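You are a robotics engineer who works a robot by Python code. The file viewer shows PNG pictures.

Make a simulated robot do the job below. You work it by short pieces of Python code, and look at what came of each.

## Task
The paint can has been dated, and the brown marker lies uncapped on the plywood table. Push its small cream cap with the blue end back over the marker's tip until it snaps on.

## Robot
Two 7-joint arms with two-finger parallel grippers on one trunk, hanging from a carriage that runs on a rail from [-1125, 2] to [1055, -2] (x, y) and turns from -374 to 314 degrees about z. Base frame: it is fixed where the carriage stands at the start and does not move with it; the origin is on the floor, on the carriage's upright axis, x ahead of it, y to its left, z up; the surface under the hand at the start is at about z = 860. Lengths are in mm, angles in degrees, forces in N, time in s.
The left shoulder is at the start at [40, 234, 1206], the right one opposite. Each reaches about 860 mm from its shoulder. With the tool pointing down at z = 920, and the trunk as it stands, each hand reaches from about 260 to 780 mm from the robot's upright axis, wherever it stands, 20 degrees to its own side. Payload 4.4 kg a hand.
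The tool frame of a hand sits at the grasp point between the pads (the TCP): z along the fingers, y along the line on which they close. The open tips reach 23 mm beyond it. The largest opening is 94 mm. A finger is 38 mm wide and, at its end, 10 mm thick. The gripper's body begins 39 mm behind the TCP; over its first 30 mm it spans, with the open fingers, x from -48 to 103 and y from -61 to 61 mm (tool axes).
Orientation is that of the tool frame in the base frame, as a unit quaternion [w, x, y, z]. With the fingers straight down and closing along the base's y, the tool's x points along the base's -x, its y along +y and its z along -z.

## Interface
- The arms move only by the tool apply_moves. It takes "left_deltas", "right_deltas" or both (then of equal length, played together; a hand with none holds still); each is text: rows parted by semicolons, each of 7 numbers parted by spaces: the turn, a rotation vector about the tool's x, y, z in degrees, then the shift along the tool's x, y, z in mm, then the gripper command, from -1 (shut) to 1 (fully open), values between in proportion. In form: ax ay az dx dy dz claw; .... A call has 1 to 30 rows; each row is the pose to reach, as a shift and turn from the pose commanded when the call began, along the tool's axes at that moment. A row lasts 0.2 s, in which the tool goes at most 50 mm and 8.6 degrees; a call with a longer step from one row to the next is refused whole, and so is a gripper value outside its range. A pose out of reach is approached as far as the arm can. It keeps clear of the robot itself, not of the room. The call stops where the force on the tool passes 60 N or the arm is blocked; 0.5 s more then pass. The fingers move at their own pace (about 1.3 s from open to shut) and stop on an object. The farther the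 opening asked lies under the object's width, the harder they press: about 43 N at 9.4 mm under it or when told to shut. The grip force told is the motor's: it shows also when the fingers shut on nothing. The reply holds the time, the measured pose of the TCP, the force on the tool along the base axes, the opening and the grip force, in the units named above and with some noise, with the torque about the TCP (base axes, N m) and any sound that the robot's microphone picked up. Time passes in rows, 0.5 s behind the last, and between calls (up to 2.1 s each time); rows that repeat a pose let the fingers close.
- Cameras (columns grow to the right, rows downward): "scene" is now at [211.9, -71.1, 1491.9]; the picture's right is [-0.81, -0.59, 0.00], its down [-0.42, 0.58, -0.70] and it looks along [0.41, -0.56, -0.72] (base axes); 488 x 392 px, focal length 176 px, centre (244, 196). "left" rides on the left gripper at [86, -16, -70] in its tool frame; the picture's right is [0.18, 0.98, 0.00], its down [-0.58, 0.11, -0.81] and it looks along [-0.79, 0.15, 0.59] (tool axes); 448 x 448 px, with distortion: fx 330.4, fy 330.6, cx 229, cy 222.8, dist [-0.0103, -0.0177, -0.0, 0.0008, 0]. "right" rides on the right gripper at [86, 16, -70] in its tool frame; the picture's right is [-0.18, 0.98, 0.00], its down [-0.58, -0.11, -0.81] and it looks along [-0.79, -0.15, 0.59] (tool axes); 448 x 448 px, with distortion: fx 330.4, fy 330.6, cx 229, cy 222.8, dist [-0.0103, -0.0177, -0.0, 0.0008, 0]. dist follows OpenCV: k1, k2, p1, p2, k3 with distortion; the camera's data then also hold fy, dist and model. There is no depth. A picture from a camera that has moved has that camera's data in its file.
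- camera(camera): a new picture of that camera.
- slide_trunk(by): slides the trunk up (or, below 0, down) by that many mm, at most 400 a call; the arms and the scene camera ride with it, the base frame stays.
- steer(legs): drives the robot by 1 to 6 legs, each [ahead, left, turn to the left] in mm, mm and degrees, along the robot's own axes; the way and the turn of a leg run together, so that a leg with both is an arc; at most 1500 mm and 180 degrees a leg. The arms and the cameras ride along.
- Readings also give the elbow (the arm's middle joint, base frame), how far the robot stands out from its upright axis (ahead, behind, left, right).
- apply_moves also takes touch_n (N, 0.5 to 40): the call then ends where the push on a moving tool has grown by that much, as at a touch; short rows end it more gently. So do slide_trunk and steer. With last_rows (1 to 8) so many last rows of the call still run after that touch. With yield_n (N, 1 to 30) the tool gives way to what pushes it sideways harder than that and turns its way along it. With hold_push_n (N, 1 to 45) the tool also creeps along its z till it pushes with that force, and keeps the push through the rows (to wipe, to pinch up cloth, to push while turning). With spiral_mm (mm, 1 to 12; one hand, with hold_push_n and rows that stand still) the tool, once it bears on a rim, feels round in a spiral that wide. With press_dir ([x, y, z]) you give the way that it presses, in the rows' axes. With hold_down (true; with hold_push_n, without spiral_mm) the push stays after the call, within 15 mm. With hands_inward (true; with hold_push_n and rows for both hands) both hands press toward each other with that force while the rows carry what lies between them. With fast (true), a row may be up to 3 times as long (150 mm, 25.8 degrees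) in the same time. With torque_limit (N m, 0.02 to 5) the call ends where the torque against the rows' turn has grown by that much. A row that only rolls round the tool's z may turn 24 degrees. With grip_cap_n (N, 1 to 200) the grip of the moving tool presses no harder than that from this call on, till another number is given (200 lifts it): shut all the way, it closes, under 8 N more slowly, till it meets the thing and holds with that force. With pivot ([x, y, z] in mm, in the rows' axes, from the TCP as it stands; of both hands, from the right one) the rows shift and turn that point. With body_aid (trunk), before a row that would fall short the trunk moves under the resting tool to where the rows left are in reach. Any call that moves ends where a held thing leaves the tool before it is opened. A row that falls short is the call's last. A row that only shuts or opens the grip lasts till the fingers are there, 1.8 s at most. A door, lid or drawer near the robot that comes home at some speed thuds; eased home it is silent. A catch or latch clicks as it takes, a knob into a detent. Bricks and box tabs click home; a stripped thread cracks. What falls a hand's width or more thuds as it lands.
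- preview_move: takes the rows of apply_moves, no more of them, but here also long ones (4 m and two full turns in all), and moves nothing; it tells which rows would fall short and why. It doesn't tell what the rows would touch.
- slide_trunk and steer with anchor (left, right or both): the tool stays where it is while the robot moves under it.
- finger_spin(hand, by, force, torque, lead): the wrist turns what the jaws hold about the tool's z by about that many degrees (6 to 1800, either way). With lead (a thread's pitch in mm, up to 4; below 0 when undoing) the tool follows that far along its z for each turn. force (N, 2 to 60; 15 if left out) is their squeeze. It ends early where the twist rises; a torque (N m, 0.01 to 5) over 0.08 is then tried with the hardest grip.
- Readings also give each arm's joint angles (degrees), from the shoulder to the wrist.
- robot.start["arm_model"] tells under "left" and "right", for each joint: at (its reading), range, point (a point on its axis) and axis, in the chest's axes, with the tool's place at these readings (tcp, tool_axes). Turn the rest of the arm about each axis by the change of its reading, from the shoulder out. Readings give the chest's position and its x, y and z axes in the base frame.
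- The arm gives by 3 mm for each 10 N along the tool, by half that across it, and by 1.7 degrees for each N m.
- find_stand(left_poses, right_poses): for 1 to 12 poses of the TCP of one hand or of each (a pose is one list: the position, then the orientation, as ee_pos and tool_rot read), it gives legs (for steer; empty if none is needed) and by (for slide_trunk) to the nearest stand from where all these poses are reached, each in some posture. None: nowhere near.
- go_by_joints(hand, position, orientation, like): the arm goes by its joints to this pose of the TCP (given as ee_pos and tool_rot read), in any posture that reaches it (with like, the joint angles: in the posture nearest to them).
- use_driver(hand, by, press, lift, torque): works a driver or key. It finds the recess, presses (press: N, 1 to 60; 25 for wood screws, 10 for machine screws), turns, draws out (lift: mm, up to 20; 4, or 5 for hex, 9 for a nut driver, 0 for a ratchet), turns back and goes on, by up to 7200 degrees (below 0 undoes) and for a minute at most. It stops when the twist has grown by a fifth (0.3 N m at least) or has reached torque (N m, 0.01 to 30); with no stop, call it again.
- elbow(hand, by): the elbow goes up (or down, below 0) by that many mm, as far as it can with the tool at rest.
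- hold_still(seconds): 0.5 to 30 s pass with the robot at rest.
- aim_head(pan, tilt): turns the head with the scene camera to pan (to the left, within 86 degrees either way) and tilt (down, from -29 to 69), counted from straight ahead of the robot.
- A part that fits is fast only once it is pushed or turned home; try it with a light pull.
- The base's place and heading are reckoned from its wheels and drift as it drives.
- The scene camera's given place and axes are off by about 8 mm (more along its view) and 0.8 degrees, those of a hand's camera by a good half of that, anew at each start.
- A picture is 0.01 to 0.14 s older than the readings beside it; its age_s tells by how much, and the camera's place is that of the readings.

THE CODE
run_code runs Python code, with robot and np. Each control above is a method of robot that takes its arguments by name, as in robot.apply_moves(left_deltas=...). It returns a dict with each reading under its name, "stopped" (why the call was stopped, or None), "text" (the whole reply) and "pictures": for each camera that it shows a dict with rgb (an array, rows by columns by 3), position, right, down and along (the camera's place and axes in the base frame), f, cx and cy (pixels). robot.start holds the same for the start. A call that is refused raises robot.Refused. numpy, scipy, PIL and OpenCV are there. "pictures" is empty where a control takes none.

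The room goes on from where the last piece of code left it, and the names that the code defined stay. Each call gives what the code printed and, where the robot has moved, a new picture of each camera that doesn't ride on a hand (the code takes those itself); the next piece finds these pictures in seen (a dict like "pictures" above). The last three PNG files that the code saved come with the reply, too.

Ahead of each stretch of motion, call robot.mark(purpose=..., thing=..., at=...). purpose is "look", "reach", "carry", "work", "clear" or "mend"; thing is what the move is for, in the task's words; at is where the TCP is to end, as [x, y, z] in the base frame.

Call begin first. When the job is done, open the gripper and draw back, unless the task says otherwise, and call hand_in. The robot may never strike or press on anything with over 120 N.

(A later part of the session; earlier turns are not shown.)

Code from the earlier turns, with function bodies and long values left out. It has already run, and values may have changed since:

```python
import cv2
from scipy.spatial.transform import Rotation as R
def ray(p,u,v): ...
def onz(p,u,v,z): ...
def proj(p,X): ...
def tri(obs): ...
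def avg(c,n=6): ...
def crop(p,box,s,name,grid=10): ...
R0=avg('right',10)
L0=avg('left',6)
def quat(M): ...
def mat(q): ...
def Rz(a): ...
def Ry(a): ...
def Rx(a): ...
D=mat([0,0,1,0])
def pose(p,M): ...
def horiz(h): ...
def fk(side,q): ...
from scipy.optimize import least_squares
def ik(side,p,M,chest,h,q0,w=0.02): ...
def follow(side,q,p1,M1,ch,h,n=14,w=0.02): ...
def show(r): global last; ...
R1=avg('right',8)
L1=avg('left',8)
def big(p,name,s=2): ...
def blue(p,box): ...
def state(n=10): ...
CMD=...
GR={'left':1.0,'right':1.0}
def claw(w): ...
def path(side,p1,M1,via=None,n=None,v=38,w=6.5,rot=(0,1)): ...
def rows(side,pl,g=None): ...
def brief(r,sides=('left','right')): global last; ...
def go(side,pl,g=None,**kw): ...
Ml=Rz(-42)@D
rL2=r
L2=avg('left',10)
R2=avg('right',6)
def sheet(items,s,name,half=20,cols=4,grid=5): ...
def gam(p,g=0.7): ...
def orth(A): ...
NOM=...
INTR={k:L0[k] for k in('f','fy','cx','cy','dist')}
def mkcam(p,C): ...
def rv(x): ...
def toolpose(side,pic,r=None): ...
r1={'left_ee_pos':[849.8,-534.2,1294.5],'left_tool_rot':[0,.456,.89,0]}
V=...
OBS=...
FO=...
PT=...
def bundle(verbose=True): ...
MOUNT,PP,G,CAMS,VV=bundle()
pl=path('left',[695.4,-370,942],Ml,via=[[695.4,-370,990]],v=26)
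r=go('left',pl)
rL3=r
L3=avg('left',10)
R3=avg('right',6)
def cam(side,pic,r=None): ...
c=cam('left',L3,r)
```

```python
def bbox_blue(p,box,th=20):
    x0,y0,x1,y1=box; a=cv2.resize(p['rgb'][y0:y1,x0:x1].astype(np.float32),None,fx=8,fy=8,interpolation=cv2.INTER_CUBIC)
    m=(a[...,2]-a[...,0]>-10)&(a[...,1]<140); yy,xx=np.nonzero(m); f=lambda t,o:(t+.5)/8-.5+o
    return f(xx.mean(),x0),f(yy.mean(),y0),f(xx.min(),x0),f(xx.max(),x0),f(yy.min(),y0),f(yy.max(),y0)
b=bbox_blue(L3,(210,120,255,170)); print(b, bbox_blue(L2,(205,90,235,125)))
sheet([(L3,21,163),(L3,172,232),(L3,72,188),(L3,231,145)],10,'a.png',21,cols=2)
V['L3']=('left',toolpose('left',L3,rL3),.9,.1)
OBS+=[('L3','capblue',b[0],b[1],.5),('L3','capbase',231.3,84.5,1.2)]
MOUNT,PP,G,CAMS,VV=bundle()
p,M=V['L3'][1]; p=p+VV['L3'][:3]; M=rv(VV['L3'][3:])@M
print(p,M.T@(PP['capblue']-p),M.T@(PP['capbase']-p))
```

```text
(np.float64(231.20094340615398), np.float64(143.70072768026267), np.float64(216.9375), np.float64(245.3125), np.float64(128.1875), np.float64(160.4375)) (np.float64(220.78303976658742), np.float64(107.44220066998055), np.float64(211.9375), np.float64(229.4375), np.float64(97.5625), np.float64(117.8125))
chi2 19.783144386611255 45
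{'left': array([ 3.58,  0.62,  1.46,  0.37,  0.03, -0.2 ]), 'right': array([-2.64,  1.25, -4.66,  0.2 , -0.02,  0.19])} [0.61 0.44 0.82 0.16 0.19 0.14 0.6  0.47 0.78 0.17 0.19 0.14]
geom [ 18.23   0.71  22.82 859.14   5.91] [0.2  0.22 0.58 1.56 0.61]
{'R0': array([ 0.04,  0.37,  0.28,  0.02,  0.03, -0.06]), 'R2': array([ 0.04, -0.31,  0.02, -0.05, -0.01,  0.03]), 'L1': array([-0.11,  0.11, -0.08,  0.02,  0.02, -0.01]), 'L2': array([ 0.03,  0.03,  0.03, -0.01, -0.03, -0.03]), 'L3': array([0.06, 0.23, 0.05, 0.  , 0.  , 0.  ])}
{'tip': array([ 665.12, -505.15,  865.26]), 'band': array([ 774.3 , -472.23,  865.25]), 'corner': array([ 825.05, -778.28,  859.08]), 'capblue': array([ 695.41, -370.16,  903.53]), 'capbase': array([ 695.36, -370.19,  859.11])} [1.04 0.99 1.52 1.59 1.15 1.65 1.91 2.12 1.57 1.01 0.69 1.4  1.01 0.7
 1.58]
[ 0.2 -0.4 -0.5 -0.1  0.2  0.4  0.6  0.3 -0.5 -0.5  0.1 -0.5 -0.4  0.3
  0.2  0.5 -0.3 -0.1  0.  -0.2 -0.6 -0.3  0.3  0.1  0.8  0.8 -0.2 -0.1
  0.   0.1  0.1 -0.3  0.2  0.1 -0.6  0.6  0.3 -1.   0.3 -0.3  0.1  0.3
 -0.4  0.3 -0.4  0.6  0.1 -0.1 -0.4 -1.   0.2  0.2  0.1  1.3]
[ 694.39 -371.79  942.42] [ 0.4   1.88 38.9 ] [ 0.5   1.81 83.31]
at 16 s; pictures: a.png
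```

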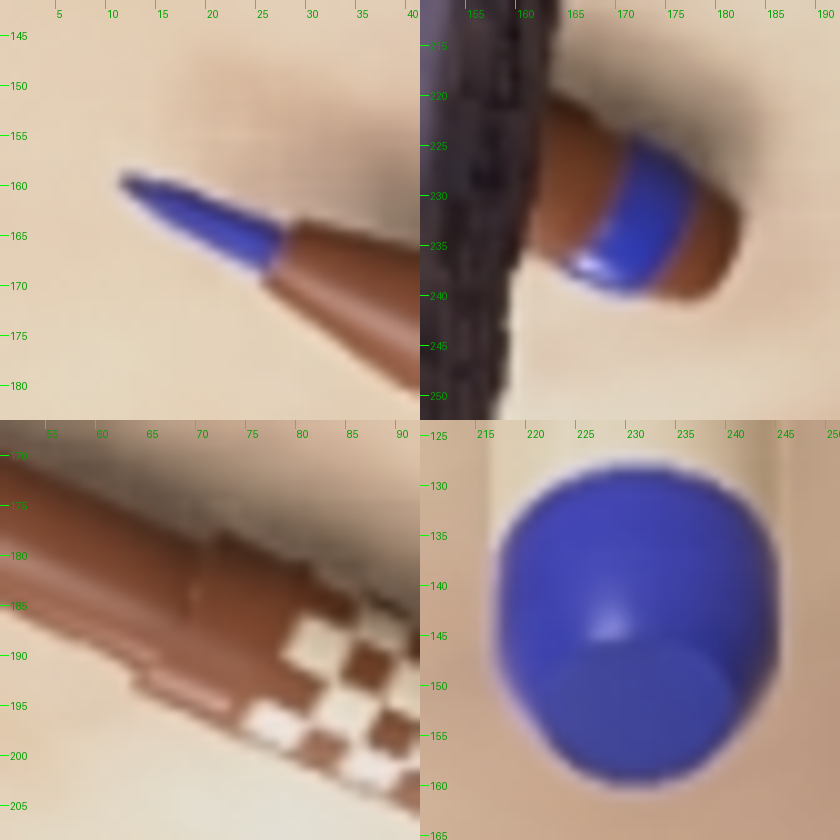

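```python
OBS+=[('L3','tip',11.3,159.2,.6),('L3','band',171.3,231.3,1.0)]
MOUNT,PP,G,CAMS,VV=bundle(False); print(PP,G)
p,M=V['L3'][1]; p=p+VV['L3'][:3]
CMD['left']=(p,Ml)
tgt=np.r_[PP['capbase'][:2],G[3]+41]
pl=path('left',tgt,Ml,via=[tgt+[0,0,20]],n=4)
r=go('left',pl,claw(27)); rL4=r
L4=avg('left',10); big(L4,'a.png')
TL=mkcam(*MOUNT['left']); TR=mkcam(*MOUNT['right'])
print(proj(TL,np.array([[0,0,41.],[0,0,41-44.4]])))
b=bbox_blue(L4,(190,170,260,260)); print(b); d=ray(TL,b[0],b[1]); print(TL['position']+d*(41-44.4-TL['position'][2])/d[2])
```

```text
{'tip': array([ 665.  , -505.15,  865.4 ]), 'band': array([ 774.22, -472.1 ,  865.1 ]), 'corner': array([ 825.06, -778.27,  859.1 ]), 'capblue': array([ 695.44, -370.14,  903.57]), 'capbase': array([ 695.39, -370.17,  859.14])} [ 18.22   0.71  22.81 859.16   5.89]
stopped: None
   time_s: 17.1
   left_ee_pos: [696.4, -369.2, 898.1]
   left_tool_rot: [0.001, 0.359, 0.933, 0.0]
   left_force: [0.5, 0.2, 0.1]
   left_wrist_torque: [-0.03, -0.03, 0.05]
   left_width: 26.7
   left_grasp_force: 0.1
   left_joint angles: [67.4, 4.2, -105.0, 91.1, -113.8, 75.0, -74.8]
   left_elbow: [942.1, -177.2, 1158.3]
   right_ee_pos: [585.7, -493.6, 1179.9]
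   right_tool_rot: [0.001, -0.148, 0.989, 0.001]
   right_force: [-0.4, -0.5, 0.0]
   right_wrist_torque: [0.0, 0.02, 0.01]
   right_width: 94.1
   right_grasp_force: 0.0
   right_joint angles: [82.8, 55.3, -75.2, 122.1, 91.4, -99.6, -5.0]
   right_elbow: [268.3, -533.8, 1284.7]
   left joints allow a turn about the tool's z of: [100.0, -280.0]
   chest position: [529.1, -1.3, 1308.7]
[[226.64 140.47]
 [225.25 226.82]]
(np.float64(231.3145642247717), np.float64(228.03853698850736), np.float64(189.5625), np.float64(259.4375), np.float64(169.5625), np.float64(259.4375))
[-0.3   2.15 -3.4 ]
at 17 s; pictures: scene, a.png
```

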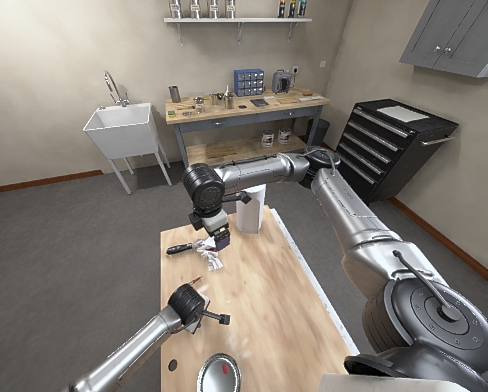

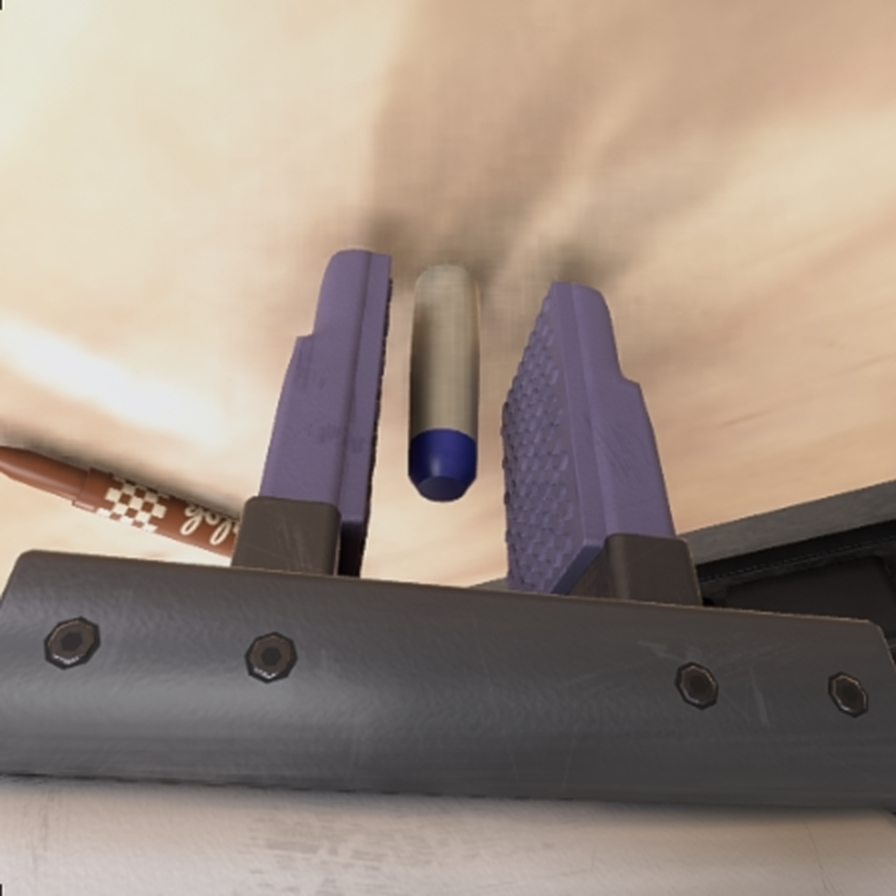

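```python
robot.mark(purpose='reach',thing='cream cap',at=[695.4,-370,899])
CMD['left']=(toolpose('left',L4,rL4)[0],Ml); print(CMD['left'][0])
t=CMD['left'][0]-0.9*Ml[:,1]
r=go('left',[(t,Ml)]*4,-1); rL5=r
L5=avg('left',10); big(L5,'a.png'); crop(gam(L5),(170,110,290,270),6,'b.png'); crop(gam(L4),(170,110,290,270),6,'c.png')
```

```text
[ 696.7  -368.83  899.17]
stopped: None
   time_s: 18.7
   left_ee_pos: [694.3, -371.3, 898.9]
   left_tool_rot: [0.001, 0.359, 0.933, 0.0]
   left_force: [-0.4, 0.0, -0.2]
   left_mean force: [-0.11, 0.08, -0.13]
   left_wrist_torque: [-0.02, -0.02, -0.03]
   left_width: 13.4
   left_grasp_force: 43.6
   left_joint angles: [67.5, 4.1, -104.9, 90.9, -113.7, 75.1, -74.9]
   left_elbow: [941.6, -176.8, 1158.5]
   right_ee_pos: [585.7, -493.6, 1179.8]
   right_tool_rot: [0.001, -0.148, 0.989, 0.001]
   right_force: [-0.3, 0.3, 0.2]
   right_mean force: [0.15, 0.0, 0.24]
   right_wrist_torque: [-0.03, -0.03, 0.0]
   right_width: 94.1
   right_grasp_force: 0.2
   right_joint angles: [82.8, 55.3, -75.2, 122.1, 91.4, -99.6, -5.0]
   right_elbow: [268.3, -533.8, 1284.7]
   left joints allow a turn about the tool's z of: [100.0, -280.0]
   chest position: [529.1, -1.3, 1308.7]
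at 19 s; pictures: scene, a.png, b.png, c.png
```

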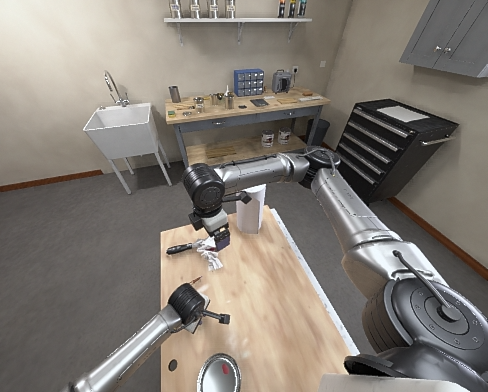

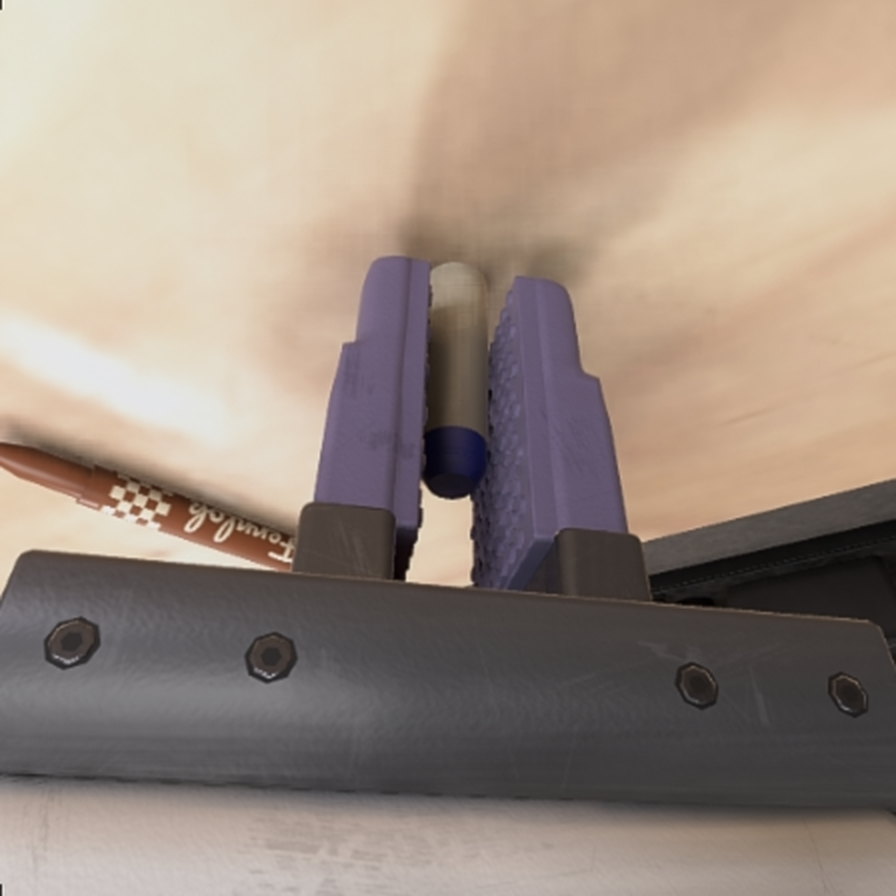

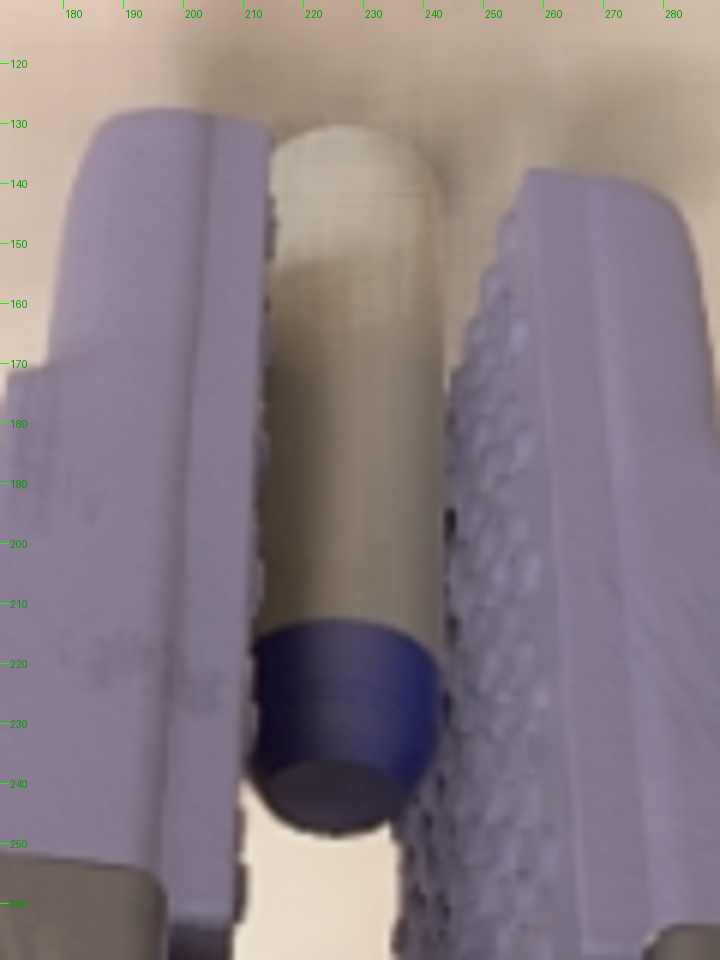

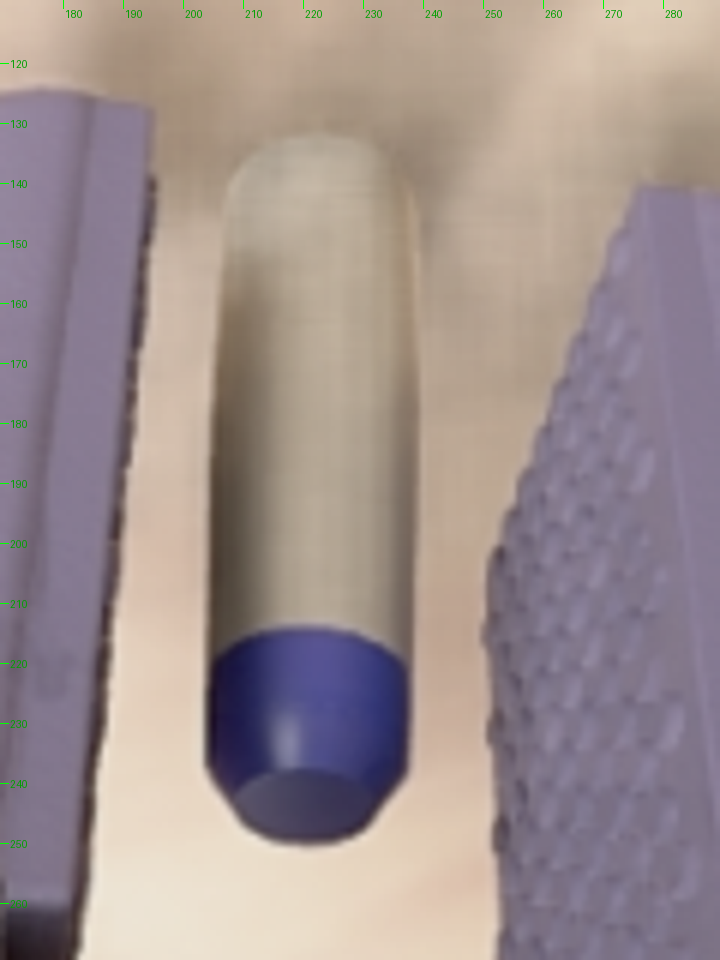

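```python
tip=PP['tip']; ax=PP['band']-tip; ax[2]=0; ax/=np.linalg.norm(ax); hm=np.degrees(np.arctan2(ax[1],ax[0])); Mm=Rz(hm)@D
c=CAMS['L3']
for n,uv in dict(sh1=(72,177.5),sh2=(63.5,193.2),nose1=(28.8,163.2),nose2=(25.5,169.5),n1=(70.5,179),n2=(64,191),end=(181.5,236)).items():
    X=onz(c,*uv,865.2); print(n,(X-tip)@ax,(X-tip)@Mm[:,1])
gp=tip+62*ax; print(hm,gp)
CMD['left']=(np.array([695.4,-370.2,899.2]),Ml); CMD['right']=(V['R2'][1][0]+VV['R2'][:3],V['R2'][1][1])
Ml2=Rz(-105)@D
plL=path('left',[750,-338,1195],Ml2,via=[[697,-370,1080]],n=16,rot=(0.15,1))
pv=np.r_[gp[:2],965]+32*Mm[:,0]
plR=[CMD['right']]*5+path('right',pv,Mm,via=[[610,-505,1040]],n=11)
gR=[1]*5+[claw(40)]*11
print(robot.preview_move(left_deltas=rows('left',plL),right_deltas=rows('right',plR,gR))['text'])
for a,b in zip(plL,plR): print(a[0].round(),(a[0]+a[1]@[86,-16,-70]).round(),b[0].round(),np.linalg.norm((a[0]-b[0])[:2]).round())
```

```text
sh1 33.37836252339637 8.608318869290823
sh2 34.794265467203005 -10.297188997324927
nose1 8.909869929399688 3.271175873798504
nose2 8.948427298288982 -3.7996770827544064
n1 33.177518070599426 6.597198126141805
n2 34.24036200714098 -7.826602463151097
end 123.226582471644 0.9048778721974303
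16.836662511305537 [ 724.35 -487.19  865.4 ]
every row is in reach
[ 696. -370.  912.] [ 621. -324.  982.] [ 586. -494. 1180.] 166.0
[ 696. -370.  928.] [ 621. -324.  998.] [ 586. -494. 1180.] 166.0
[ 697. -370.  947.] [ 622. -324. 1017.] [ 586. -494. 1180.] 167.0
[ 698. -369.  968.] [ 626. -319. 1038.] [ 586. -494. 1180.] 169.0
[ 700. -368.  991.] [ 633. -311. 1061.] [ 586. -494. 1180.] 171.0
[ 703. -366. 1015.] [ 641. -304. 1085.] [ 588. -495. 1165.] 172.0
[ 706. -364. 1040.] [ 651. -296. 1110.] [ 593. -497. 1145.] 174.0
[ 710. -362. 1064.] [ 663. -288. 1134.] [ 599. -498. 1121.] 175.0
[ 715. -359. 1087.] [ 675. -281. 1157.] [ 608. -499. 1095.] 176.0
[ 720. -356. 1108.] [ 688. -275. 1178.] [ 619. -500. 1069.] 176.0
[ 725. -353. 1129.] [ 702. -269. 1199.] [ 631. -500. 1044.] 175.0
[ 731. -349. 1147.] [ 715. -263. 1217.] [ 645. -500. 1021.] 173.0
[ 737. -346. 1163.] [ 728. -259. 1233.] [ 659. -499. 1002.] 172.0
[ 742. -343. 1176.] [ 740. -255. 1246.] [ 673. -498.  986.] 170.0
[ 746. -340. 1187.] [ 749. -253. 1257.] [ 685. -497.  973.] 169.0
[ 750. -338. 1195.] [ 757. -251. 1265.] [ 694. -496.  965.] 168.0
at 19 s; pictures: scene
```

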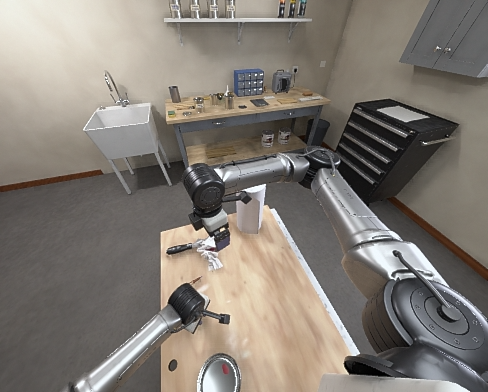

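```python
def go2(plL,plR,gL=None,gR=None,**kw):
    r=robot.apply_moves(left_deltas=rows('left',plL,gL),right_deltas=rows('right',plR,gR),**kw)
    for s,g,pl in (('left',gL,plL),('right',gR,plR)):
        if g is not None: GR[s]=g[-1] if hasattr(g,'__len__') else g
        CMD[s]=pl[-1]
    brief(r); return r
robot.mark(purpose='carry',thing='cream cap (while the right hand reaches for the brown marker)',at=[750,-338,1195])
r=go2(plL,plR,None,gR); r6=r
L6=avg('left',8); R6=avg('right',10); big(L6,'a.png'); big(R6,'b.png')
c=cam('right',R6,r6); print(toolpose('right',R6,r6)[0],proj(c,[PP['tip'],PP['band']]))
```

```text
stopped: None
   time_s: 22.4
   left_ee_pos: [748.3, -339.9, 1195.6]
   left_tool_rot: [0.001, 0.794, 0.609, 0.0]
   left_force: [0.3, -0.2, 1.3]
   left_wrist_torque: [-0.01, -0.02, 0.02]
   left_width: 13.4
   left_grasp_force: 42.7
   left_joint angles: [94.3, 15.9, -86.2, 111.9, -84.4, 93.0, -134.4]
   left_elbow: [1015.6, -154.4, 1337.6]
   right_ee_pos: [692.9, -496.9, 966.0]
   right_tool_rot: [-0.001, -0.149, 0.989, 0.003]
   right_force: [1.8, 0.2, -0.4]
   right_wrist_torque: [-0.01, 0.01, 0.01]
   right_width: 40.2
   right_grasp_force: 0.1
   right_joint angles: [65.9, 36.7, -86.2, 100.1, 69.3, -82.9, -7.4]
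   right_elbow: [372.4, -524.3, 1179.0]
   left joints allow a turn about the tool's z of: [30.0, -310.0]
   right joints allow a turn about the tool's z of: [200.0, -170.0]
   chest position: [529.8, -1.2, 1308.4]
[ 693.25 -496.81  965.94] [[214.89 -15.2 ]
 [248.67 164.53]]
at 22 s; pictures: scene, a.png, b.png
```

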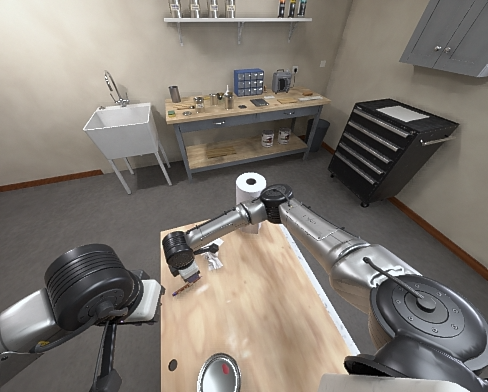

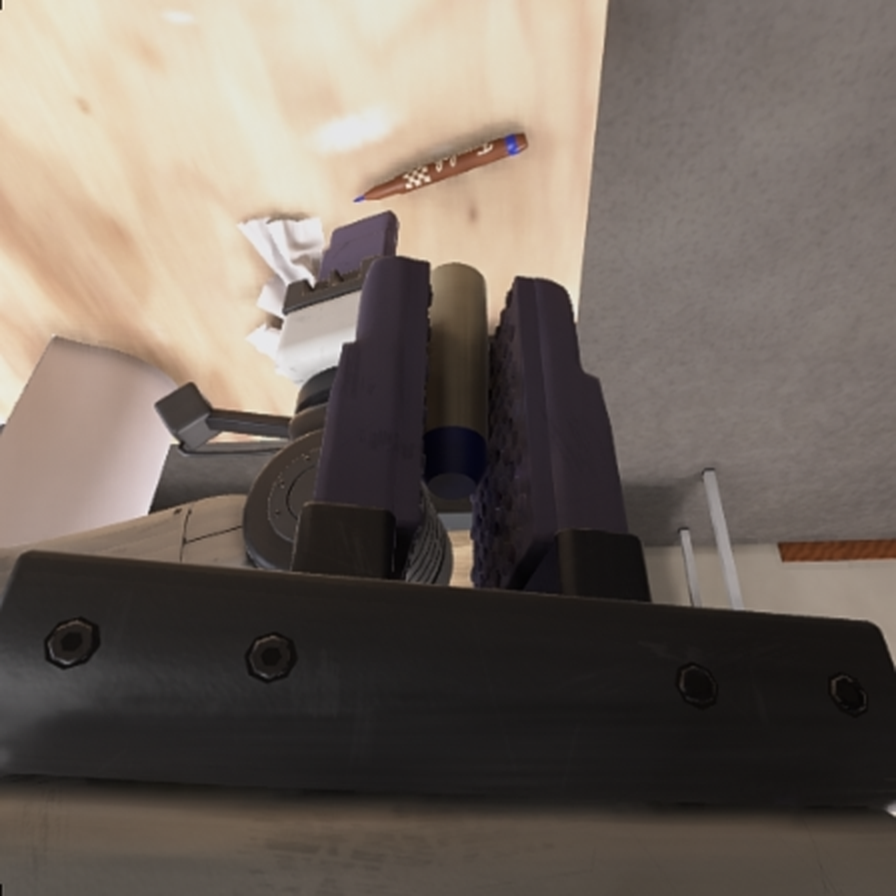

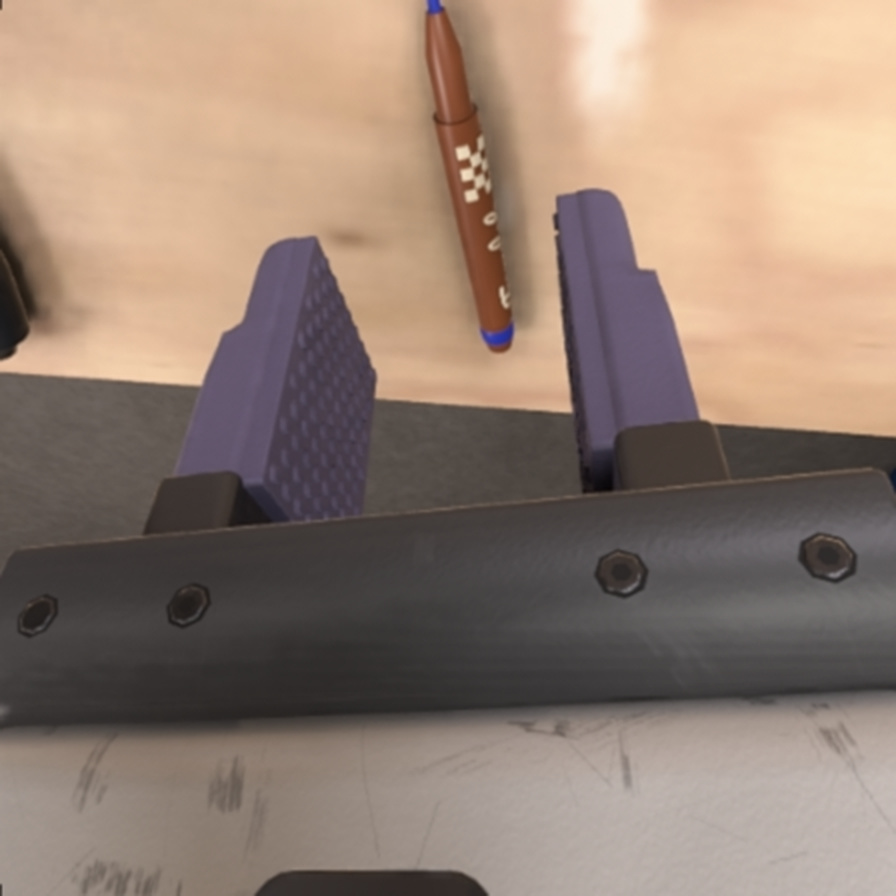

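```python
sheet([(R6,217,21),(R6,228,58),(R6,248,166),(gam(R6),158,120),(gam(R6),186,186),(gam(R6),279,100),(L6,182,99),(L6,256,72)],7,'a.png',21)
print(onz(c,216.5,5.5,865.5),onz(c,248.5,166,865.5))
```

```text
[ 673.45 -503.71  865.5 ] [ 775.3  -472.07  865.5 ]
at 22 s; pictures: a.png
```

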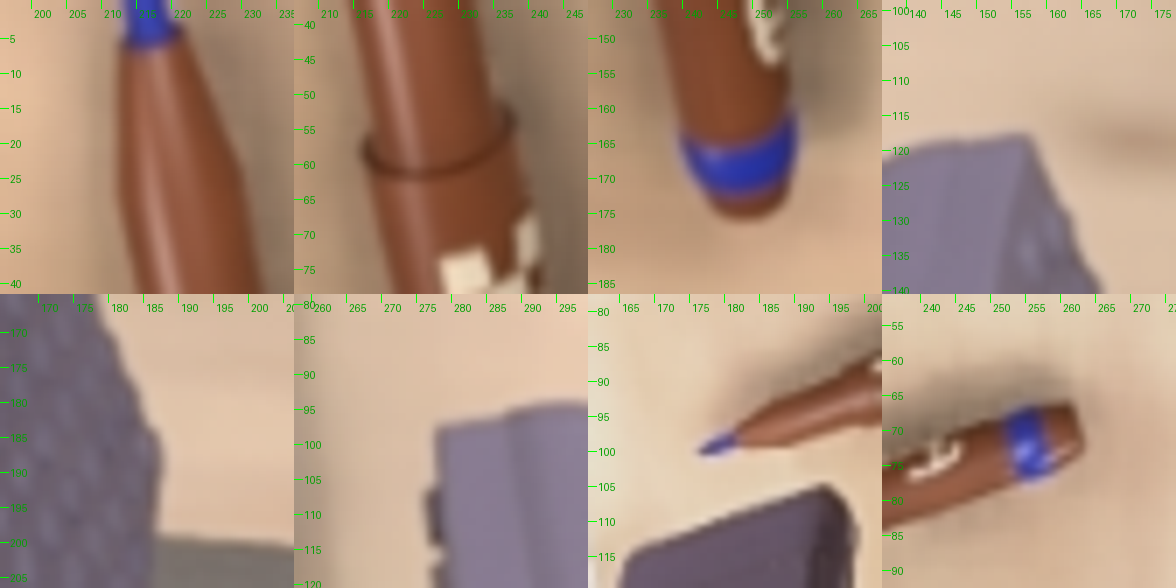

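```python
V['L6']=('left',toolpose('left',L6,r6),.8,.1); V['R6']=('right',toolpose('right',R6,r6),.8,.1)
PT['nose']=[673,-503,865]; PT['sh']=[698,-495,865]
OBS=[o for o in OBS if not(o[1]=='band')]
OBS+=[('L6','tip',176,100.2,.5),('L6','band',255.3,72,.8),('L3','band',171,231.3,1.),('L2','band',177.8,186.6,.8),('R2','band',230,111,.8),('R0','band',284.1,196.6,.9),('R6','band',248,164.2,1.),
      ('R6','nose',217.2,4.4,.5),('L3','nose',27.2,166.3,.5),('L2','nose',77.8,131.4,.5),('L6','nose',181.8,98.3,.6),('R2','nose',212.8,32.3,.6),
      ('R6','sh',227,55,.6),('L3','sh',67.7,185.3,.8)]
FO+=[('right',40.2,1,-1,157.6,117.6,.5),('right',40.2,-1,-1,187.6,187,1.5),('right',40.2,1,1,277.5,97.6,.5),
     ('left',26.7,1,-1,195,127.3,.5),('left',26.7,1,1,275.8,140.2,.5),('left',13.4,1,-1,214.6,130.3,.7),('left',13.4,1,1,257,137.6,.7)]
MOUNT,PP,G,CAMS,VV=bundle()
TL=mkcam(*MOUNT['left']); TR=mkcam(*MOUNT['right'])
p,M=V['R6'][1]; p=p+VV['R6'][:3]; M=rv(VV['R6'][3:])@M
print(p,[(n,M.T@(PP[n]-p)) for n in('tip','nose','sh','band')])
ax=PP['band']-PP['nose']; print(np.degrees(np.arctan2(ax[1],ax[0])), np.degrees(R.from_matrix(M@Mm.T).as_rotvec()))
c=CAMS['R6']
for a,b in [((216,57.5),(238,52.5)),((218.5,55),(235,51.5)),((239.5,164),(256,161))]: print(np.linalg.norm(onz(c,*a,865.5)-onz(c,*b,865.5)))
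```

```text
chi2 25.203935332834906 77
{'left': array([ 3.59,  0.47,  1.41,  0.34,  0.03, -0.23]), 'right': array([-2.6 ,  1.27, -4.68,  0.19, -0.01,  0.19])} [0.43 0.31 0.67 0.12 0.14 0.12 0.46 0.38 0.69 0.15 0.18 0.12]
geom [ 18.23   0.74  22.82 859.31   6.01] [0.17 0.1  0.57 1.34 0.6 ]
{'R0': array([-0.13,  0.32,  0.38,  0.03,  0.01, -0.07]), 'R2': array([-0.04, -0.36,  0.02, -0.06, -0.01,  0.04]), 'L1': array([-0.24,  0.08, -0.07,  0.02,  0.04, -0.02]), 'L2': array([-0.24, -0.1 ,  0.03, -0.02, -0.01, -0.04]), 'L3': array([-0.07,  0.05, -0.03, -0.  , -0.01, -0.  ]), 'L6': array([ 0.43, -0.09,  0.07, -0.01, -0.04,  0.02]), 'R6': array([ 0.32,  0.5 , -0.04,  0.01,  0.  ,  0.  ])}
{'tip': array([ 664.65, -505.07,  865.62]), 'band': array([ 773.08, -472.21,  865.53]), 'corner': array([ 824.8 , -778.12,  859.23]), 'capblue': array([ 695.06, -370.25,  903.71]), 'capbase': array([ 695.01, -370.27,  859.29]), 'nose': array([ 673.25, -502.83,  865.34]), 'sh': array([ 696.98, -495.65,  865.33])} [0.68 0.75 1.22 1.   0.76 1.28 1.37 1.58 1.36 0.74 0.56 1.21 0.74 0.58
 1.36 0.67 0.65 1.23 0.8  0.71 1.35]
[-0.1 -0.3 -0.3 -0.4  0.1  0.2 -0.4  0.5  0.3  0.6 -0.2 -0.1 -0.2 -0.3
 -0.6 -0.2  0.3  0.1  0.8  0.9 -0.2 -0.1  0.1  0.   0.  -0.5  0.4  0.1
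 -0.1  0.2  0.6 -0.2 -0.5  0.6  0.5 -0.2 -0.3 -0.1  0.2 -0.2  0.1 -0.7
  0.2  0.  -0.1  0.2  0.1 -0.3  0.2  0.  -0.4 -0.1 -0.   0.4 -0.3 -0.5
  0.4  0.  -0.5  0.5  0.5 -1.   0.3 -0.3  0.3  0.2 -0.1  0.3 -0.3  0.5
 -0.1  0.1 -0.5 -0.9 -0.   0.3  0.1  1.3  0.  -0.3 -0.1  0.   0.3 -0.1
 -0.2  0.3 -0.6  0.1 -0.2  0.4 -0.  -0.4]
[ 693.58 -496.31  965.9 ] [('tip', array([ 30.27,  -0.44, 100.27])), ('nose', array([ 21.4 ,  -0.83, 100.55])), ('sh', array([ -3.4 ,  -0.97, 100.56])), ('band', array([-83.03,  -1.01, 100.4 ]))]
17.051444527031922 [0.33 0.07 0.32]
11.991693391147441
8.926263270319156
12.074124173969276
at 22 s; pictures: none, as the robot has not moved
```

```python
ax[2]=0; ax/=np.linalg.norm(ax); hm=np.degrees(np.arctan2(ax[1],ax[0])); Mm=Rz(hm)@D
gp=PP['sh']+25.3*ax; print(gp)
CMD['right']=(p,orth(M+CMD['right'][1]))
robot.mark(purpose='reach',thing='brown marker',at=[float(gp[0]),float(gp[1]),884])
pl=path('right',np.r_[gp[:2],890],Mm,via=[np.r_[gp[:2],935]],n=6)
r=go('right',pl,claw(30)); r7=r
L7=avg('left',8); R7=avg('right',10); big(L7,'a.png'); big(R7,'b.png')
c=cam('right',R7,r7); print(toolpose('right',R7,r7)[0],proj(c,[PP['nose'],PP['sh'],PP['band']]))
uv=proj(c,[PP['nose'],PP['sh'],PP['band']])
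sheet([(R7,uv[0,0],30),(R7,*uv[1]),(R7,*uv[2])],6,'c.png',30)
```

```text
[ 721.16 -488.23  865.33]
stopped: None
   time_s: 24.1
   left_ee_pos: [748.4, -340.0, 1195.5]
   left_tool_rot: [0.0, 0.793, 0.609, 0.0]
   left_force: [-0.2, 0.0, 0.4]
   left_wrist_torque: [-0.01, -0.01, -0.01]
   left_width: 13.4
   left_grasp_force: 43.0
   left_joint angles: [94.2, 15.9, -86.3, 111.8, -84.4, 93.0, -134.4]
   left_elbow: [1015.6, -154.4, 1337.6]
   right_ee_pos: [723.7, -489.2, 891.0]
   right_tool_rot: [0.002, -0.149, 0.989, -0.002]
   right_force: [-0.6, 0.2, 0.1]
   right_wrist_torque: [0.02, 0.0, 0.03]
   right_width: 29.9
   right_grasp_force: 0.1
   right_joint angles: [60.4, 29.6, -88.3, 89.1, 63.8, -76.9, -9.3]
   right_elbow: [408.5, -502.3, 1138.4]
   right joints allow a turn about the tool's z of: [230.0, -170.0]
   chest position: [529.8, -1.3, 1308.4]
[ 723.67 -489.2   891.33] [[195.27  -9.81]
 [215.33  76.57]
 [249.53 221.12]]
at 24 s; pictures: scene, a.png, b.png, c.png
```

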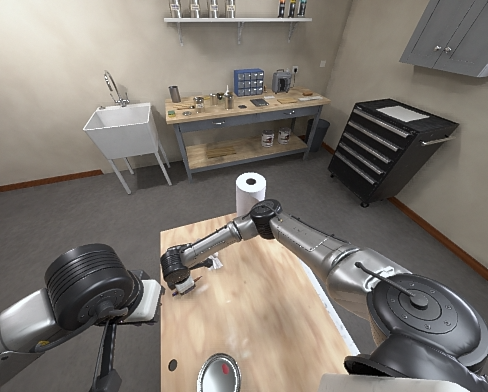

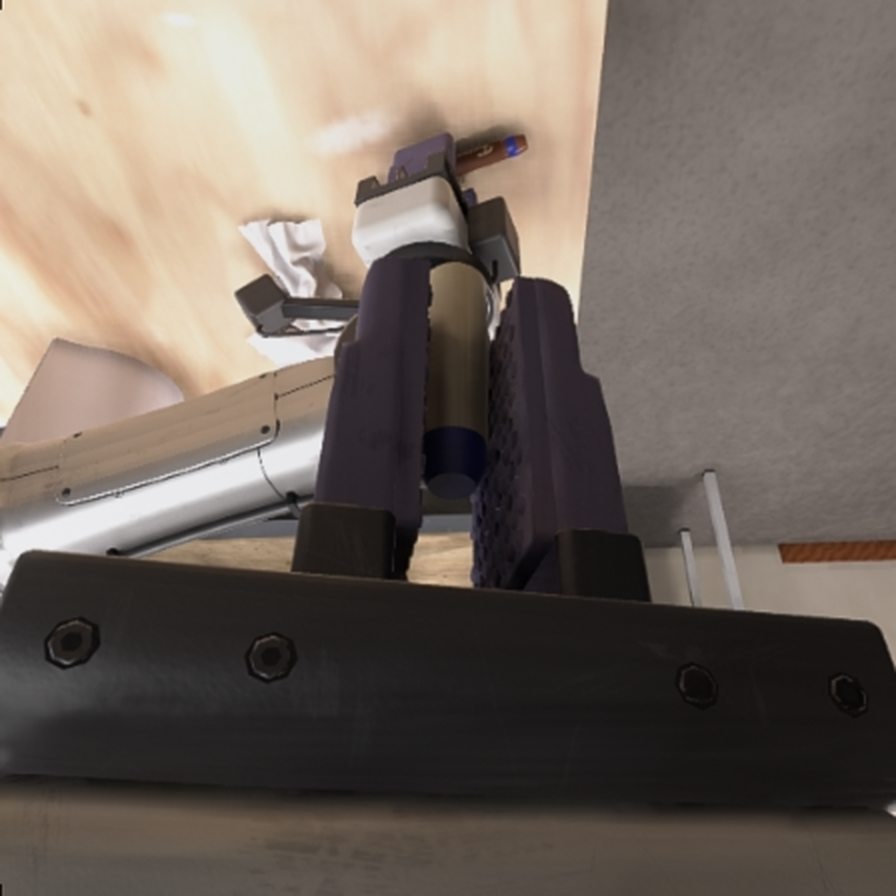

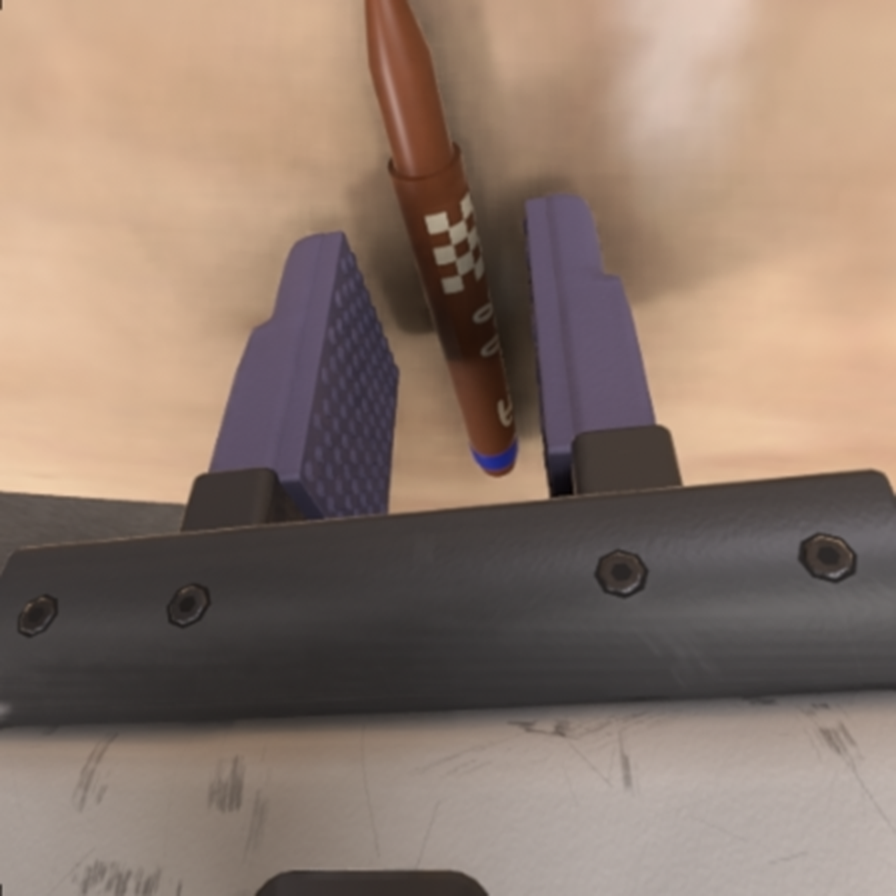

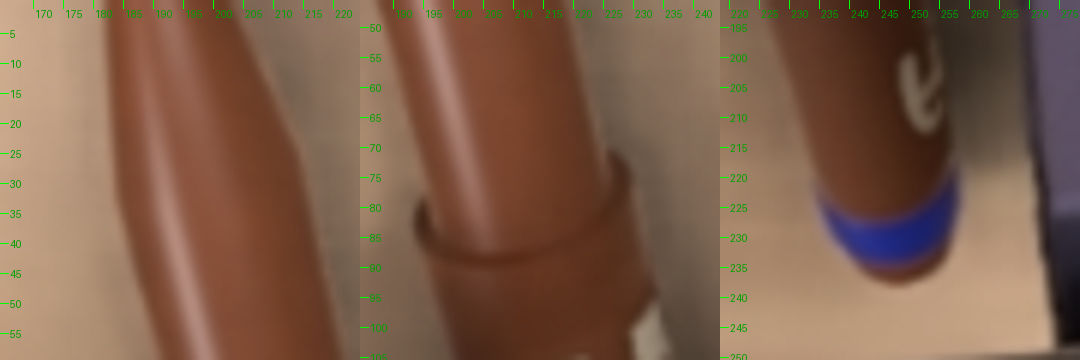

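```python
V['R7']=('right',toolpose('right',R7,r7),.9,.1)
OBS+=[('R7','sh',211.7,78,.6),('R7','band',247.2,221.5,1.2)]
MOUNT,PP,G,CAMS,VV=bundle(False); TL=mkcam(*MOUNT['left']); TR=mkcam(*MOUNT['right'])
p,M=V['R7'][1]; p=p+VV['R7'][:3]; M=rv(VV['R7'][3:])@M
sh=M.T@(PP['sh']-p); bd=M.T@(PP['band']-p); print(G,p,sh,bd)
dz=sh[2]*2/3+bd[2]/3-18.5
assert 6<dz<9 and abs(sh[1])<2
CMD['right']=(p,Mm)
t=p+Mm@[sh[0]-25.5,sh[1]*2/3+bd[1]/3,dz]; print(t)
r=go('right',[((p+t)/2,Mm),(t,Mm)],[claw(26),claw(22)],touch_n=6)
if r['stopped'] is None and abs(r['right_force'][2])<3:
    r=go('right',[(t,Mm)]*2,-1)
r8=r
R8=avg('right',10); big(R8,'b.png'); crop(gam(R8),(160,0,290,130),7,'c.png')
```

```text
[ 18.24   0.74  22.81 859.19   6.  ] [ 723.33 -488.51  891.21] [27.22  0.57 25.94] [-52.45   0.63  26.  ]
[ 721.52 -488.45  883.75]
stopped: None
   time_s: 25.0
   left_ee_pos: [748.5, -340.0, 1195.5]
   left_tool_rot: [0.0, 0.793, 0.609, 0.0]
   left_force: [0.9, 0.0, -0.9]
   left_wrist_torque: [0.03, 0.02, 0.0]
   left_width: 13.4
   left_grasp_force: 42.5
   left_joint angles: [94.2, 15.9, -86.3, 111.8, -84.4, 93.0, -134.4]
   left_elbow: [1015.6, -154.4, 1337.6]
   right_ee_pos: [719.3, -489.1, 882.3]
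   right_tool_rot: [0.002, -0.149, 0.989, -0.002]
   right_force: [0.4, -0.6, -0.3]
   right_wrist_torque: [0.04, 0.02, 0.03]
   right_width: 21.8
   right_grasp_force: 0.0
   right_joint angles: [59.7, 29.8, -88.5, 88.7, 63.2, -76.1, -9.5]
   right_elbow: [407.5, -502.7, 1135.3]
   right joints allow a turn about the tool's z of: [230.0, -170.0]
   chest position: [529.9, -1.2, 1308.4]
stopped: None
   time_s: 25.9
   left_ee_pos: [748.4, -340.0, 1195.5]
   left_tool_rot: [0.0, 0.793, 0.609, 0.0]
   left_force: [-0.7, -0.6, 0.9]
   left_mean force: [0.05, 0.0, -0.22]
   left_wrist_torque: [0.03, -0.01, 0.01]
   left_width: 13.4
   left_grasp_force: 43.1
   left_joint angles: [94.2, 15.9, -86.3, 111.8, -84.4, 93.0, -134.4]
   left_elbow: [1015.6, -154.4, 1337.6]
   right_ee_pos: [719.3, -489.1, 882.3]
   right_tool_rot: [0.002, -0.149, 0.989, -0.002]
   right_force: [0.4, -0.6, 0.9]
   right_mean force: [-0.13, -0.28, 0.29]
   right_wrist_torque: [-0.01, 0.0, 0.0]
   right_width: 10.9
   right_grasp_force: 44.0
   right_joint angles: [59.7, 29.8, -88.5, 88.7, 63.2, -76.1, -9.6]
   right_elbow: [407.5, -502.7, 1135.3]
   right joints allow a turn about the tool's z of: [230.0, -170.0]
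   chest position: [529.8, -1.2, 1308.4]
at 26 s; pictures: scene, b.png, c.png
```

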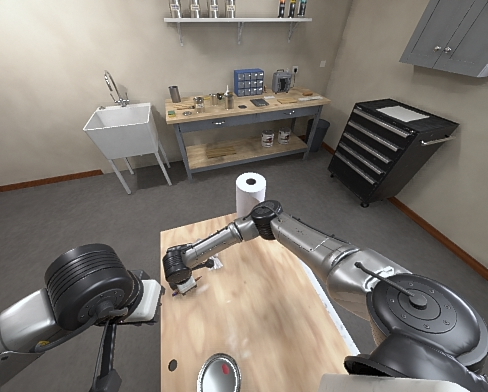

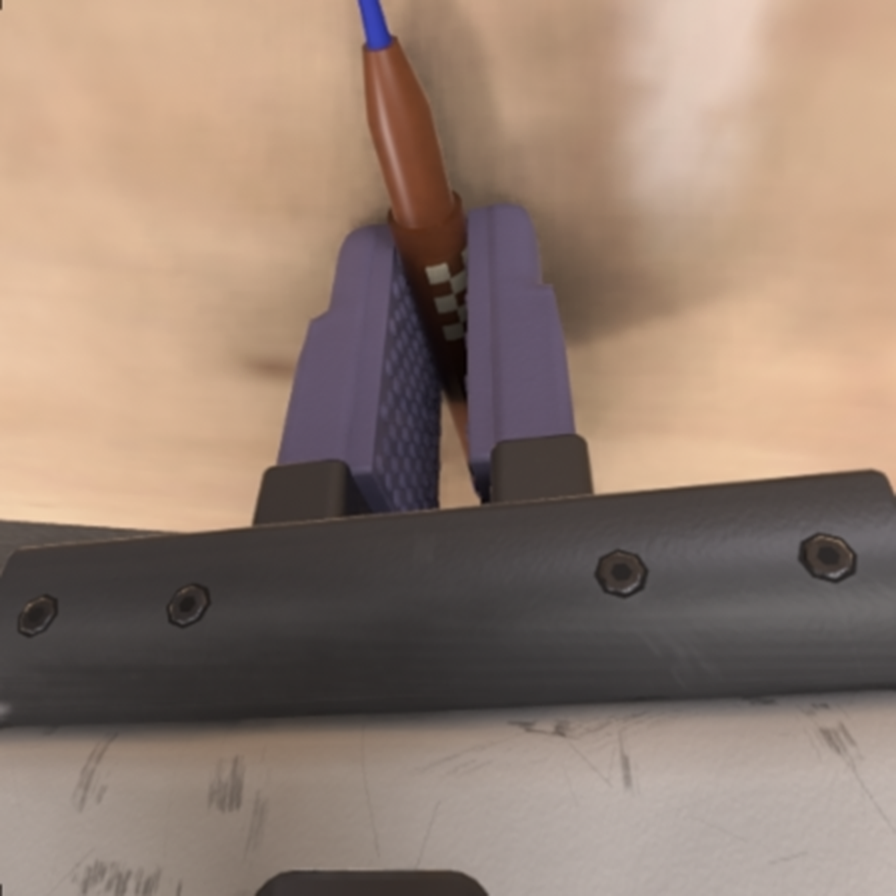

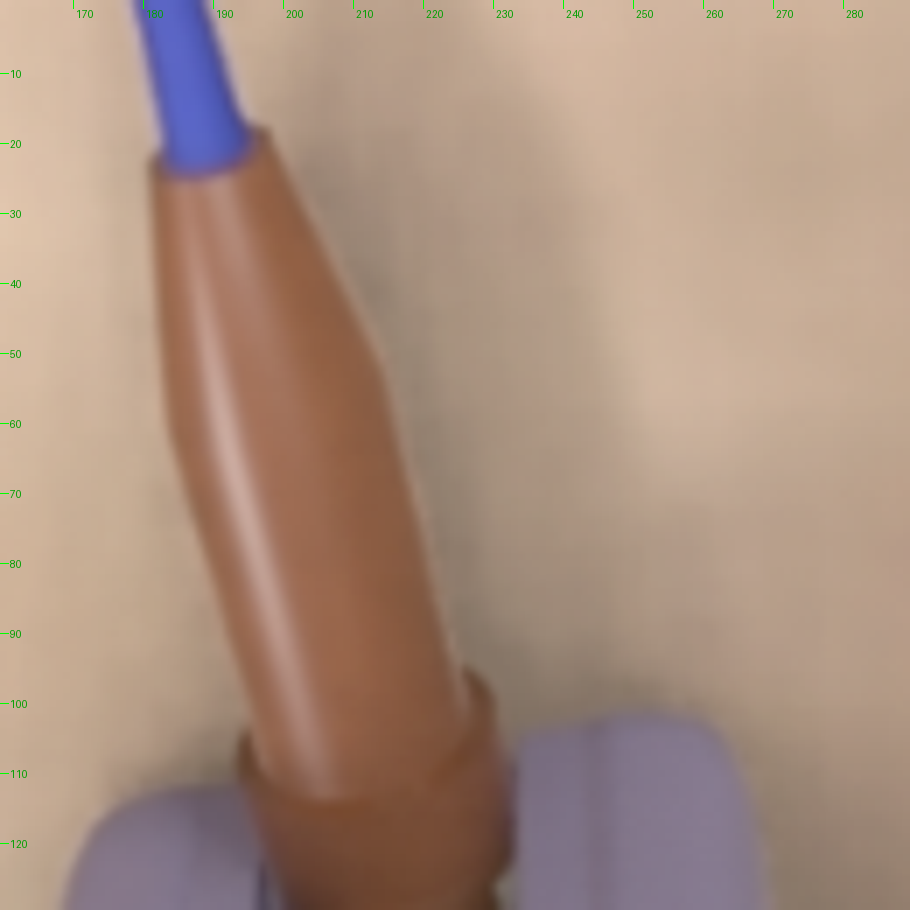

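```python
def onplane(c,u,v,axis,val):
    d=ray(c,u,v); o=c['position']; return o+d*(val-o[axis])/d[axis]
p8,M8=toolpose('right',R8,r8); print(p8,[(n,M8.T@(PP[n]-p8)) for n in('tip','nose','sh','band')])
print(onplane(TR,189.6,20.2,2,17.1),onplane(TR,211.8,103.5,2,17.2),np.linalg.norm(onplane(TR,193.3,108,2,17.2)-onplane(TR,230.5,99.5,2,17.2)),np.linalg.norm(onplane(TR,193.6,82.5,2,25.9)-onplane(TR,230,74,2,25.9)))
ch=np.array([529.8,-1.2,1308.4]); h=-54.3
for hh,A in [(-15,(745,-355)),(-5,(745,-355)),(0,(750,-355)),(0,(750,-380)),(10,(750,-355))]:
    Mh=horiz(hh); pt=np.r_[A,1070]-17.2*Mh[:,2]
    pl=path('right',pt,Mh,via=[CMD['right'][0]+[0,0,130]],rot=(0.1,1),w=7.5)
    q=np.array(r8['right_joint angles'])
    for pp_,M_ in pl: q,e,el=ik('right',pp_,M_,ch,h,q)
    print(hh,len(pl),q.round(),round(e,1),el.round(),robot.preview_move(right_deltas=rows('right',pl))['text'])
```

```text
[ 719.79 -489.1   882.57] [('tip', array([57.34,  0.77, 16.98])), ('nose', array([48.45,  0.33, 17.3 ])), ('sh', array([23.6 ,  0.1 , 17.35])), ('band', array([-56.07,   0.1 ,  17.28]))]
[48.68  0.05 17.1 ] [23.73  0.08 17.2 ] 12.280533997331805 12.252465535700994
-15 30 [  90.   23. -144.  132.  -46.  -86.  -53.] 0.0 [ 464. -532. 1283.] every row is in reach
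-5 30 [  90.   30. -142.  130.  -56.  -70.  -50.] 0.0 [ 420. -541. 1282.] every row is in reach
0 30 [  88.   33. -138.  128.  -60.  -61.  -48.] 0.0 [ 398. -543. 1274.] every row is in reach
0 30 [  88.   37. -136.  125.  -63.  -55.  -45.] 0.0 [ 374. -544. 1273.] every row is in reach
10 30 [  83.   41. -129.  124.  -74.  -43.  -40.] 0.0 [ 352. -542. 1253.] every row is in reach
at 26 s; pictures: scene
```

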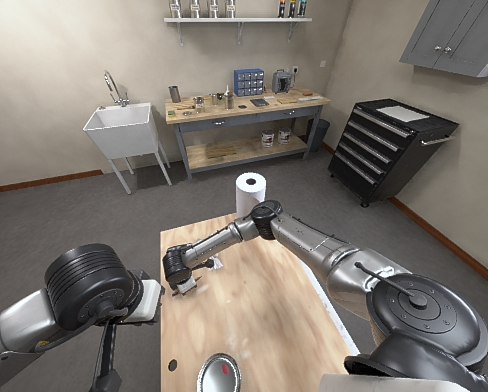

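```python
for hh,A,z in [(75,(748,-345),1060),(90,(748,-345),1060),(105,(748,-345),1060),(115,(748,-345),1060)]:
    Mh=horiz(hh); pt=np.r_[A,z]-17.2*Mh[:,2]
    pl=path('right',pt,Mh,via=[CMD['right'][0]+[0,0,140]],rot=(0.08,1),w=8.2)
    q=np.array(r8['right_joint angles']); Q=[]
    for pp_,M_ in pl:
        q,e,el=ik('right',pp_,M_,ch,h,q); Q.append(np.r_[q,el])
    print(hh,len(pl),np.degrees(R.from_matrix(Mm.T@Mh).magnitude()).round(),q.round(),round(e,1),el.round(),robot.preview_move(right_deltas=rows('right',pl))['text']); print('   ',np.min(Q,0).round(),np.max(Q,0).round())
```

```text
75 24 140.0 [ 50.  31. -70.  89. 147. -77.  86.] 0.0 [ 379. -482. 1100.] every row is in reach
    [  50.   22.  -88.   70.   64. -108.   -9.  379. -508. 1100.] [  64.   31.  -70.   91.  147.  -77.   86.  458. -482. 1158.]
90 22 130.0 [ 58.  26. -80.  79. 152. -91.  81.] 0.0 [ 429. -492. 1126.] every row is in reach
    [  58.   20.  -88.   67.   64. -112.   -9.  406. -508. 1126.] [  66.   30.  -80.   91.  152.  -77.   81.  480. -492. 1166.]
105 21 121.0 [  69.   18.  -98.   71.  161. -102.   70.] 0.0 [ 489. -499. 1176.] every row is in reach
    [  60.   15. -101.   64.   64. -112.   -9.  406. -508. 1140.] [  75.   30.  -83.   91.  161.  -77.   70.  515. -498. 1209.]
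115 20 116.0 [  72.   13. -103.   66.  161. -111.   66.] 0.0 [ 523. -488. 1187.] every row is in reach
    [  60.    8. -122.   62.   64. -112.   -9.  406. -508. 1140.] [  83.   30.  -84.   90.  161.  -77.   66.  556. -487. 1248.]
at 26 s; pictures: scene
```

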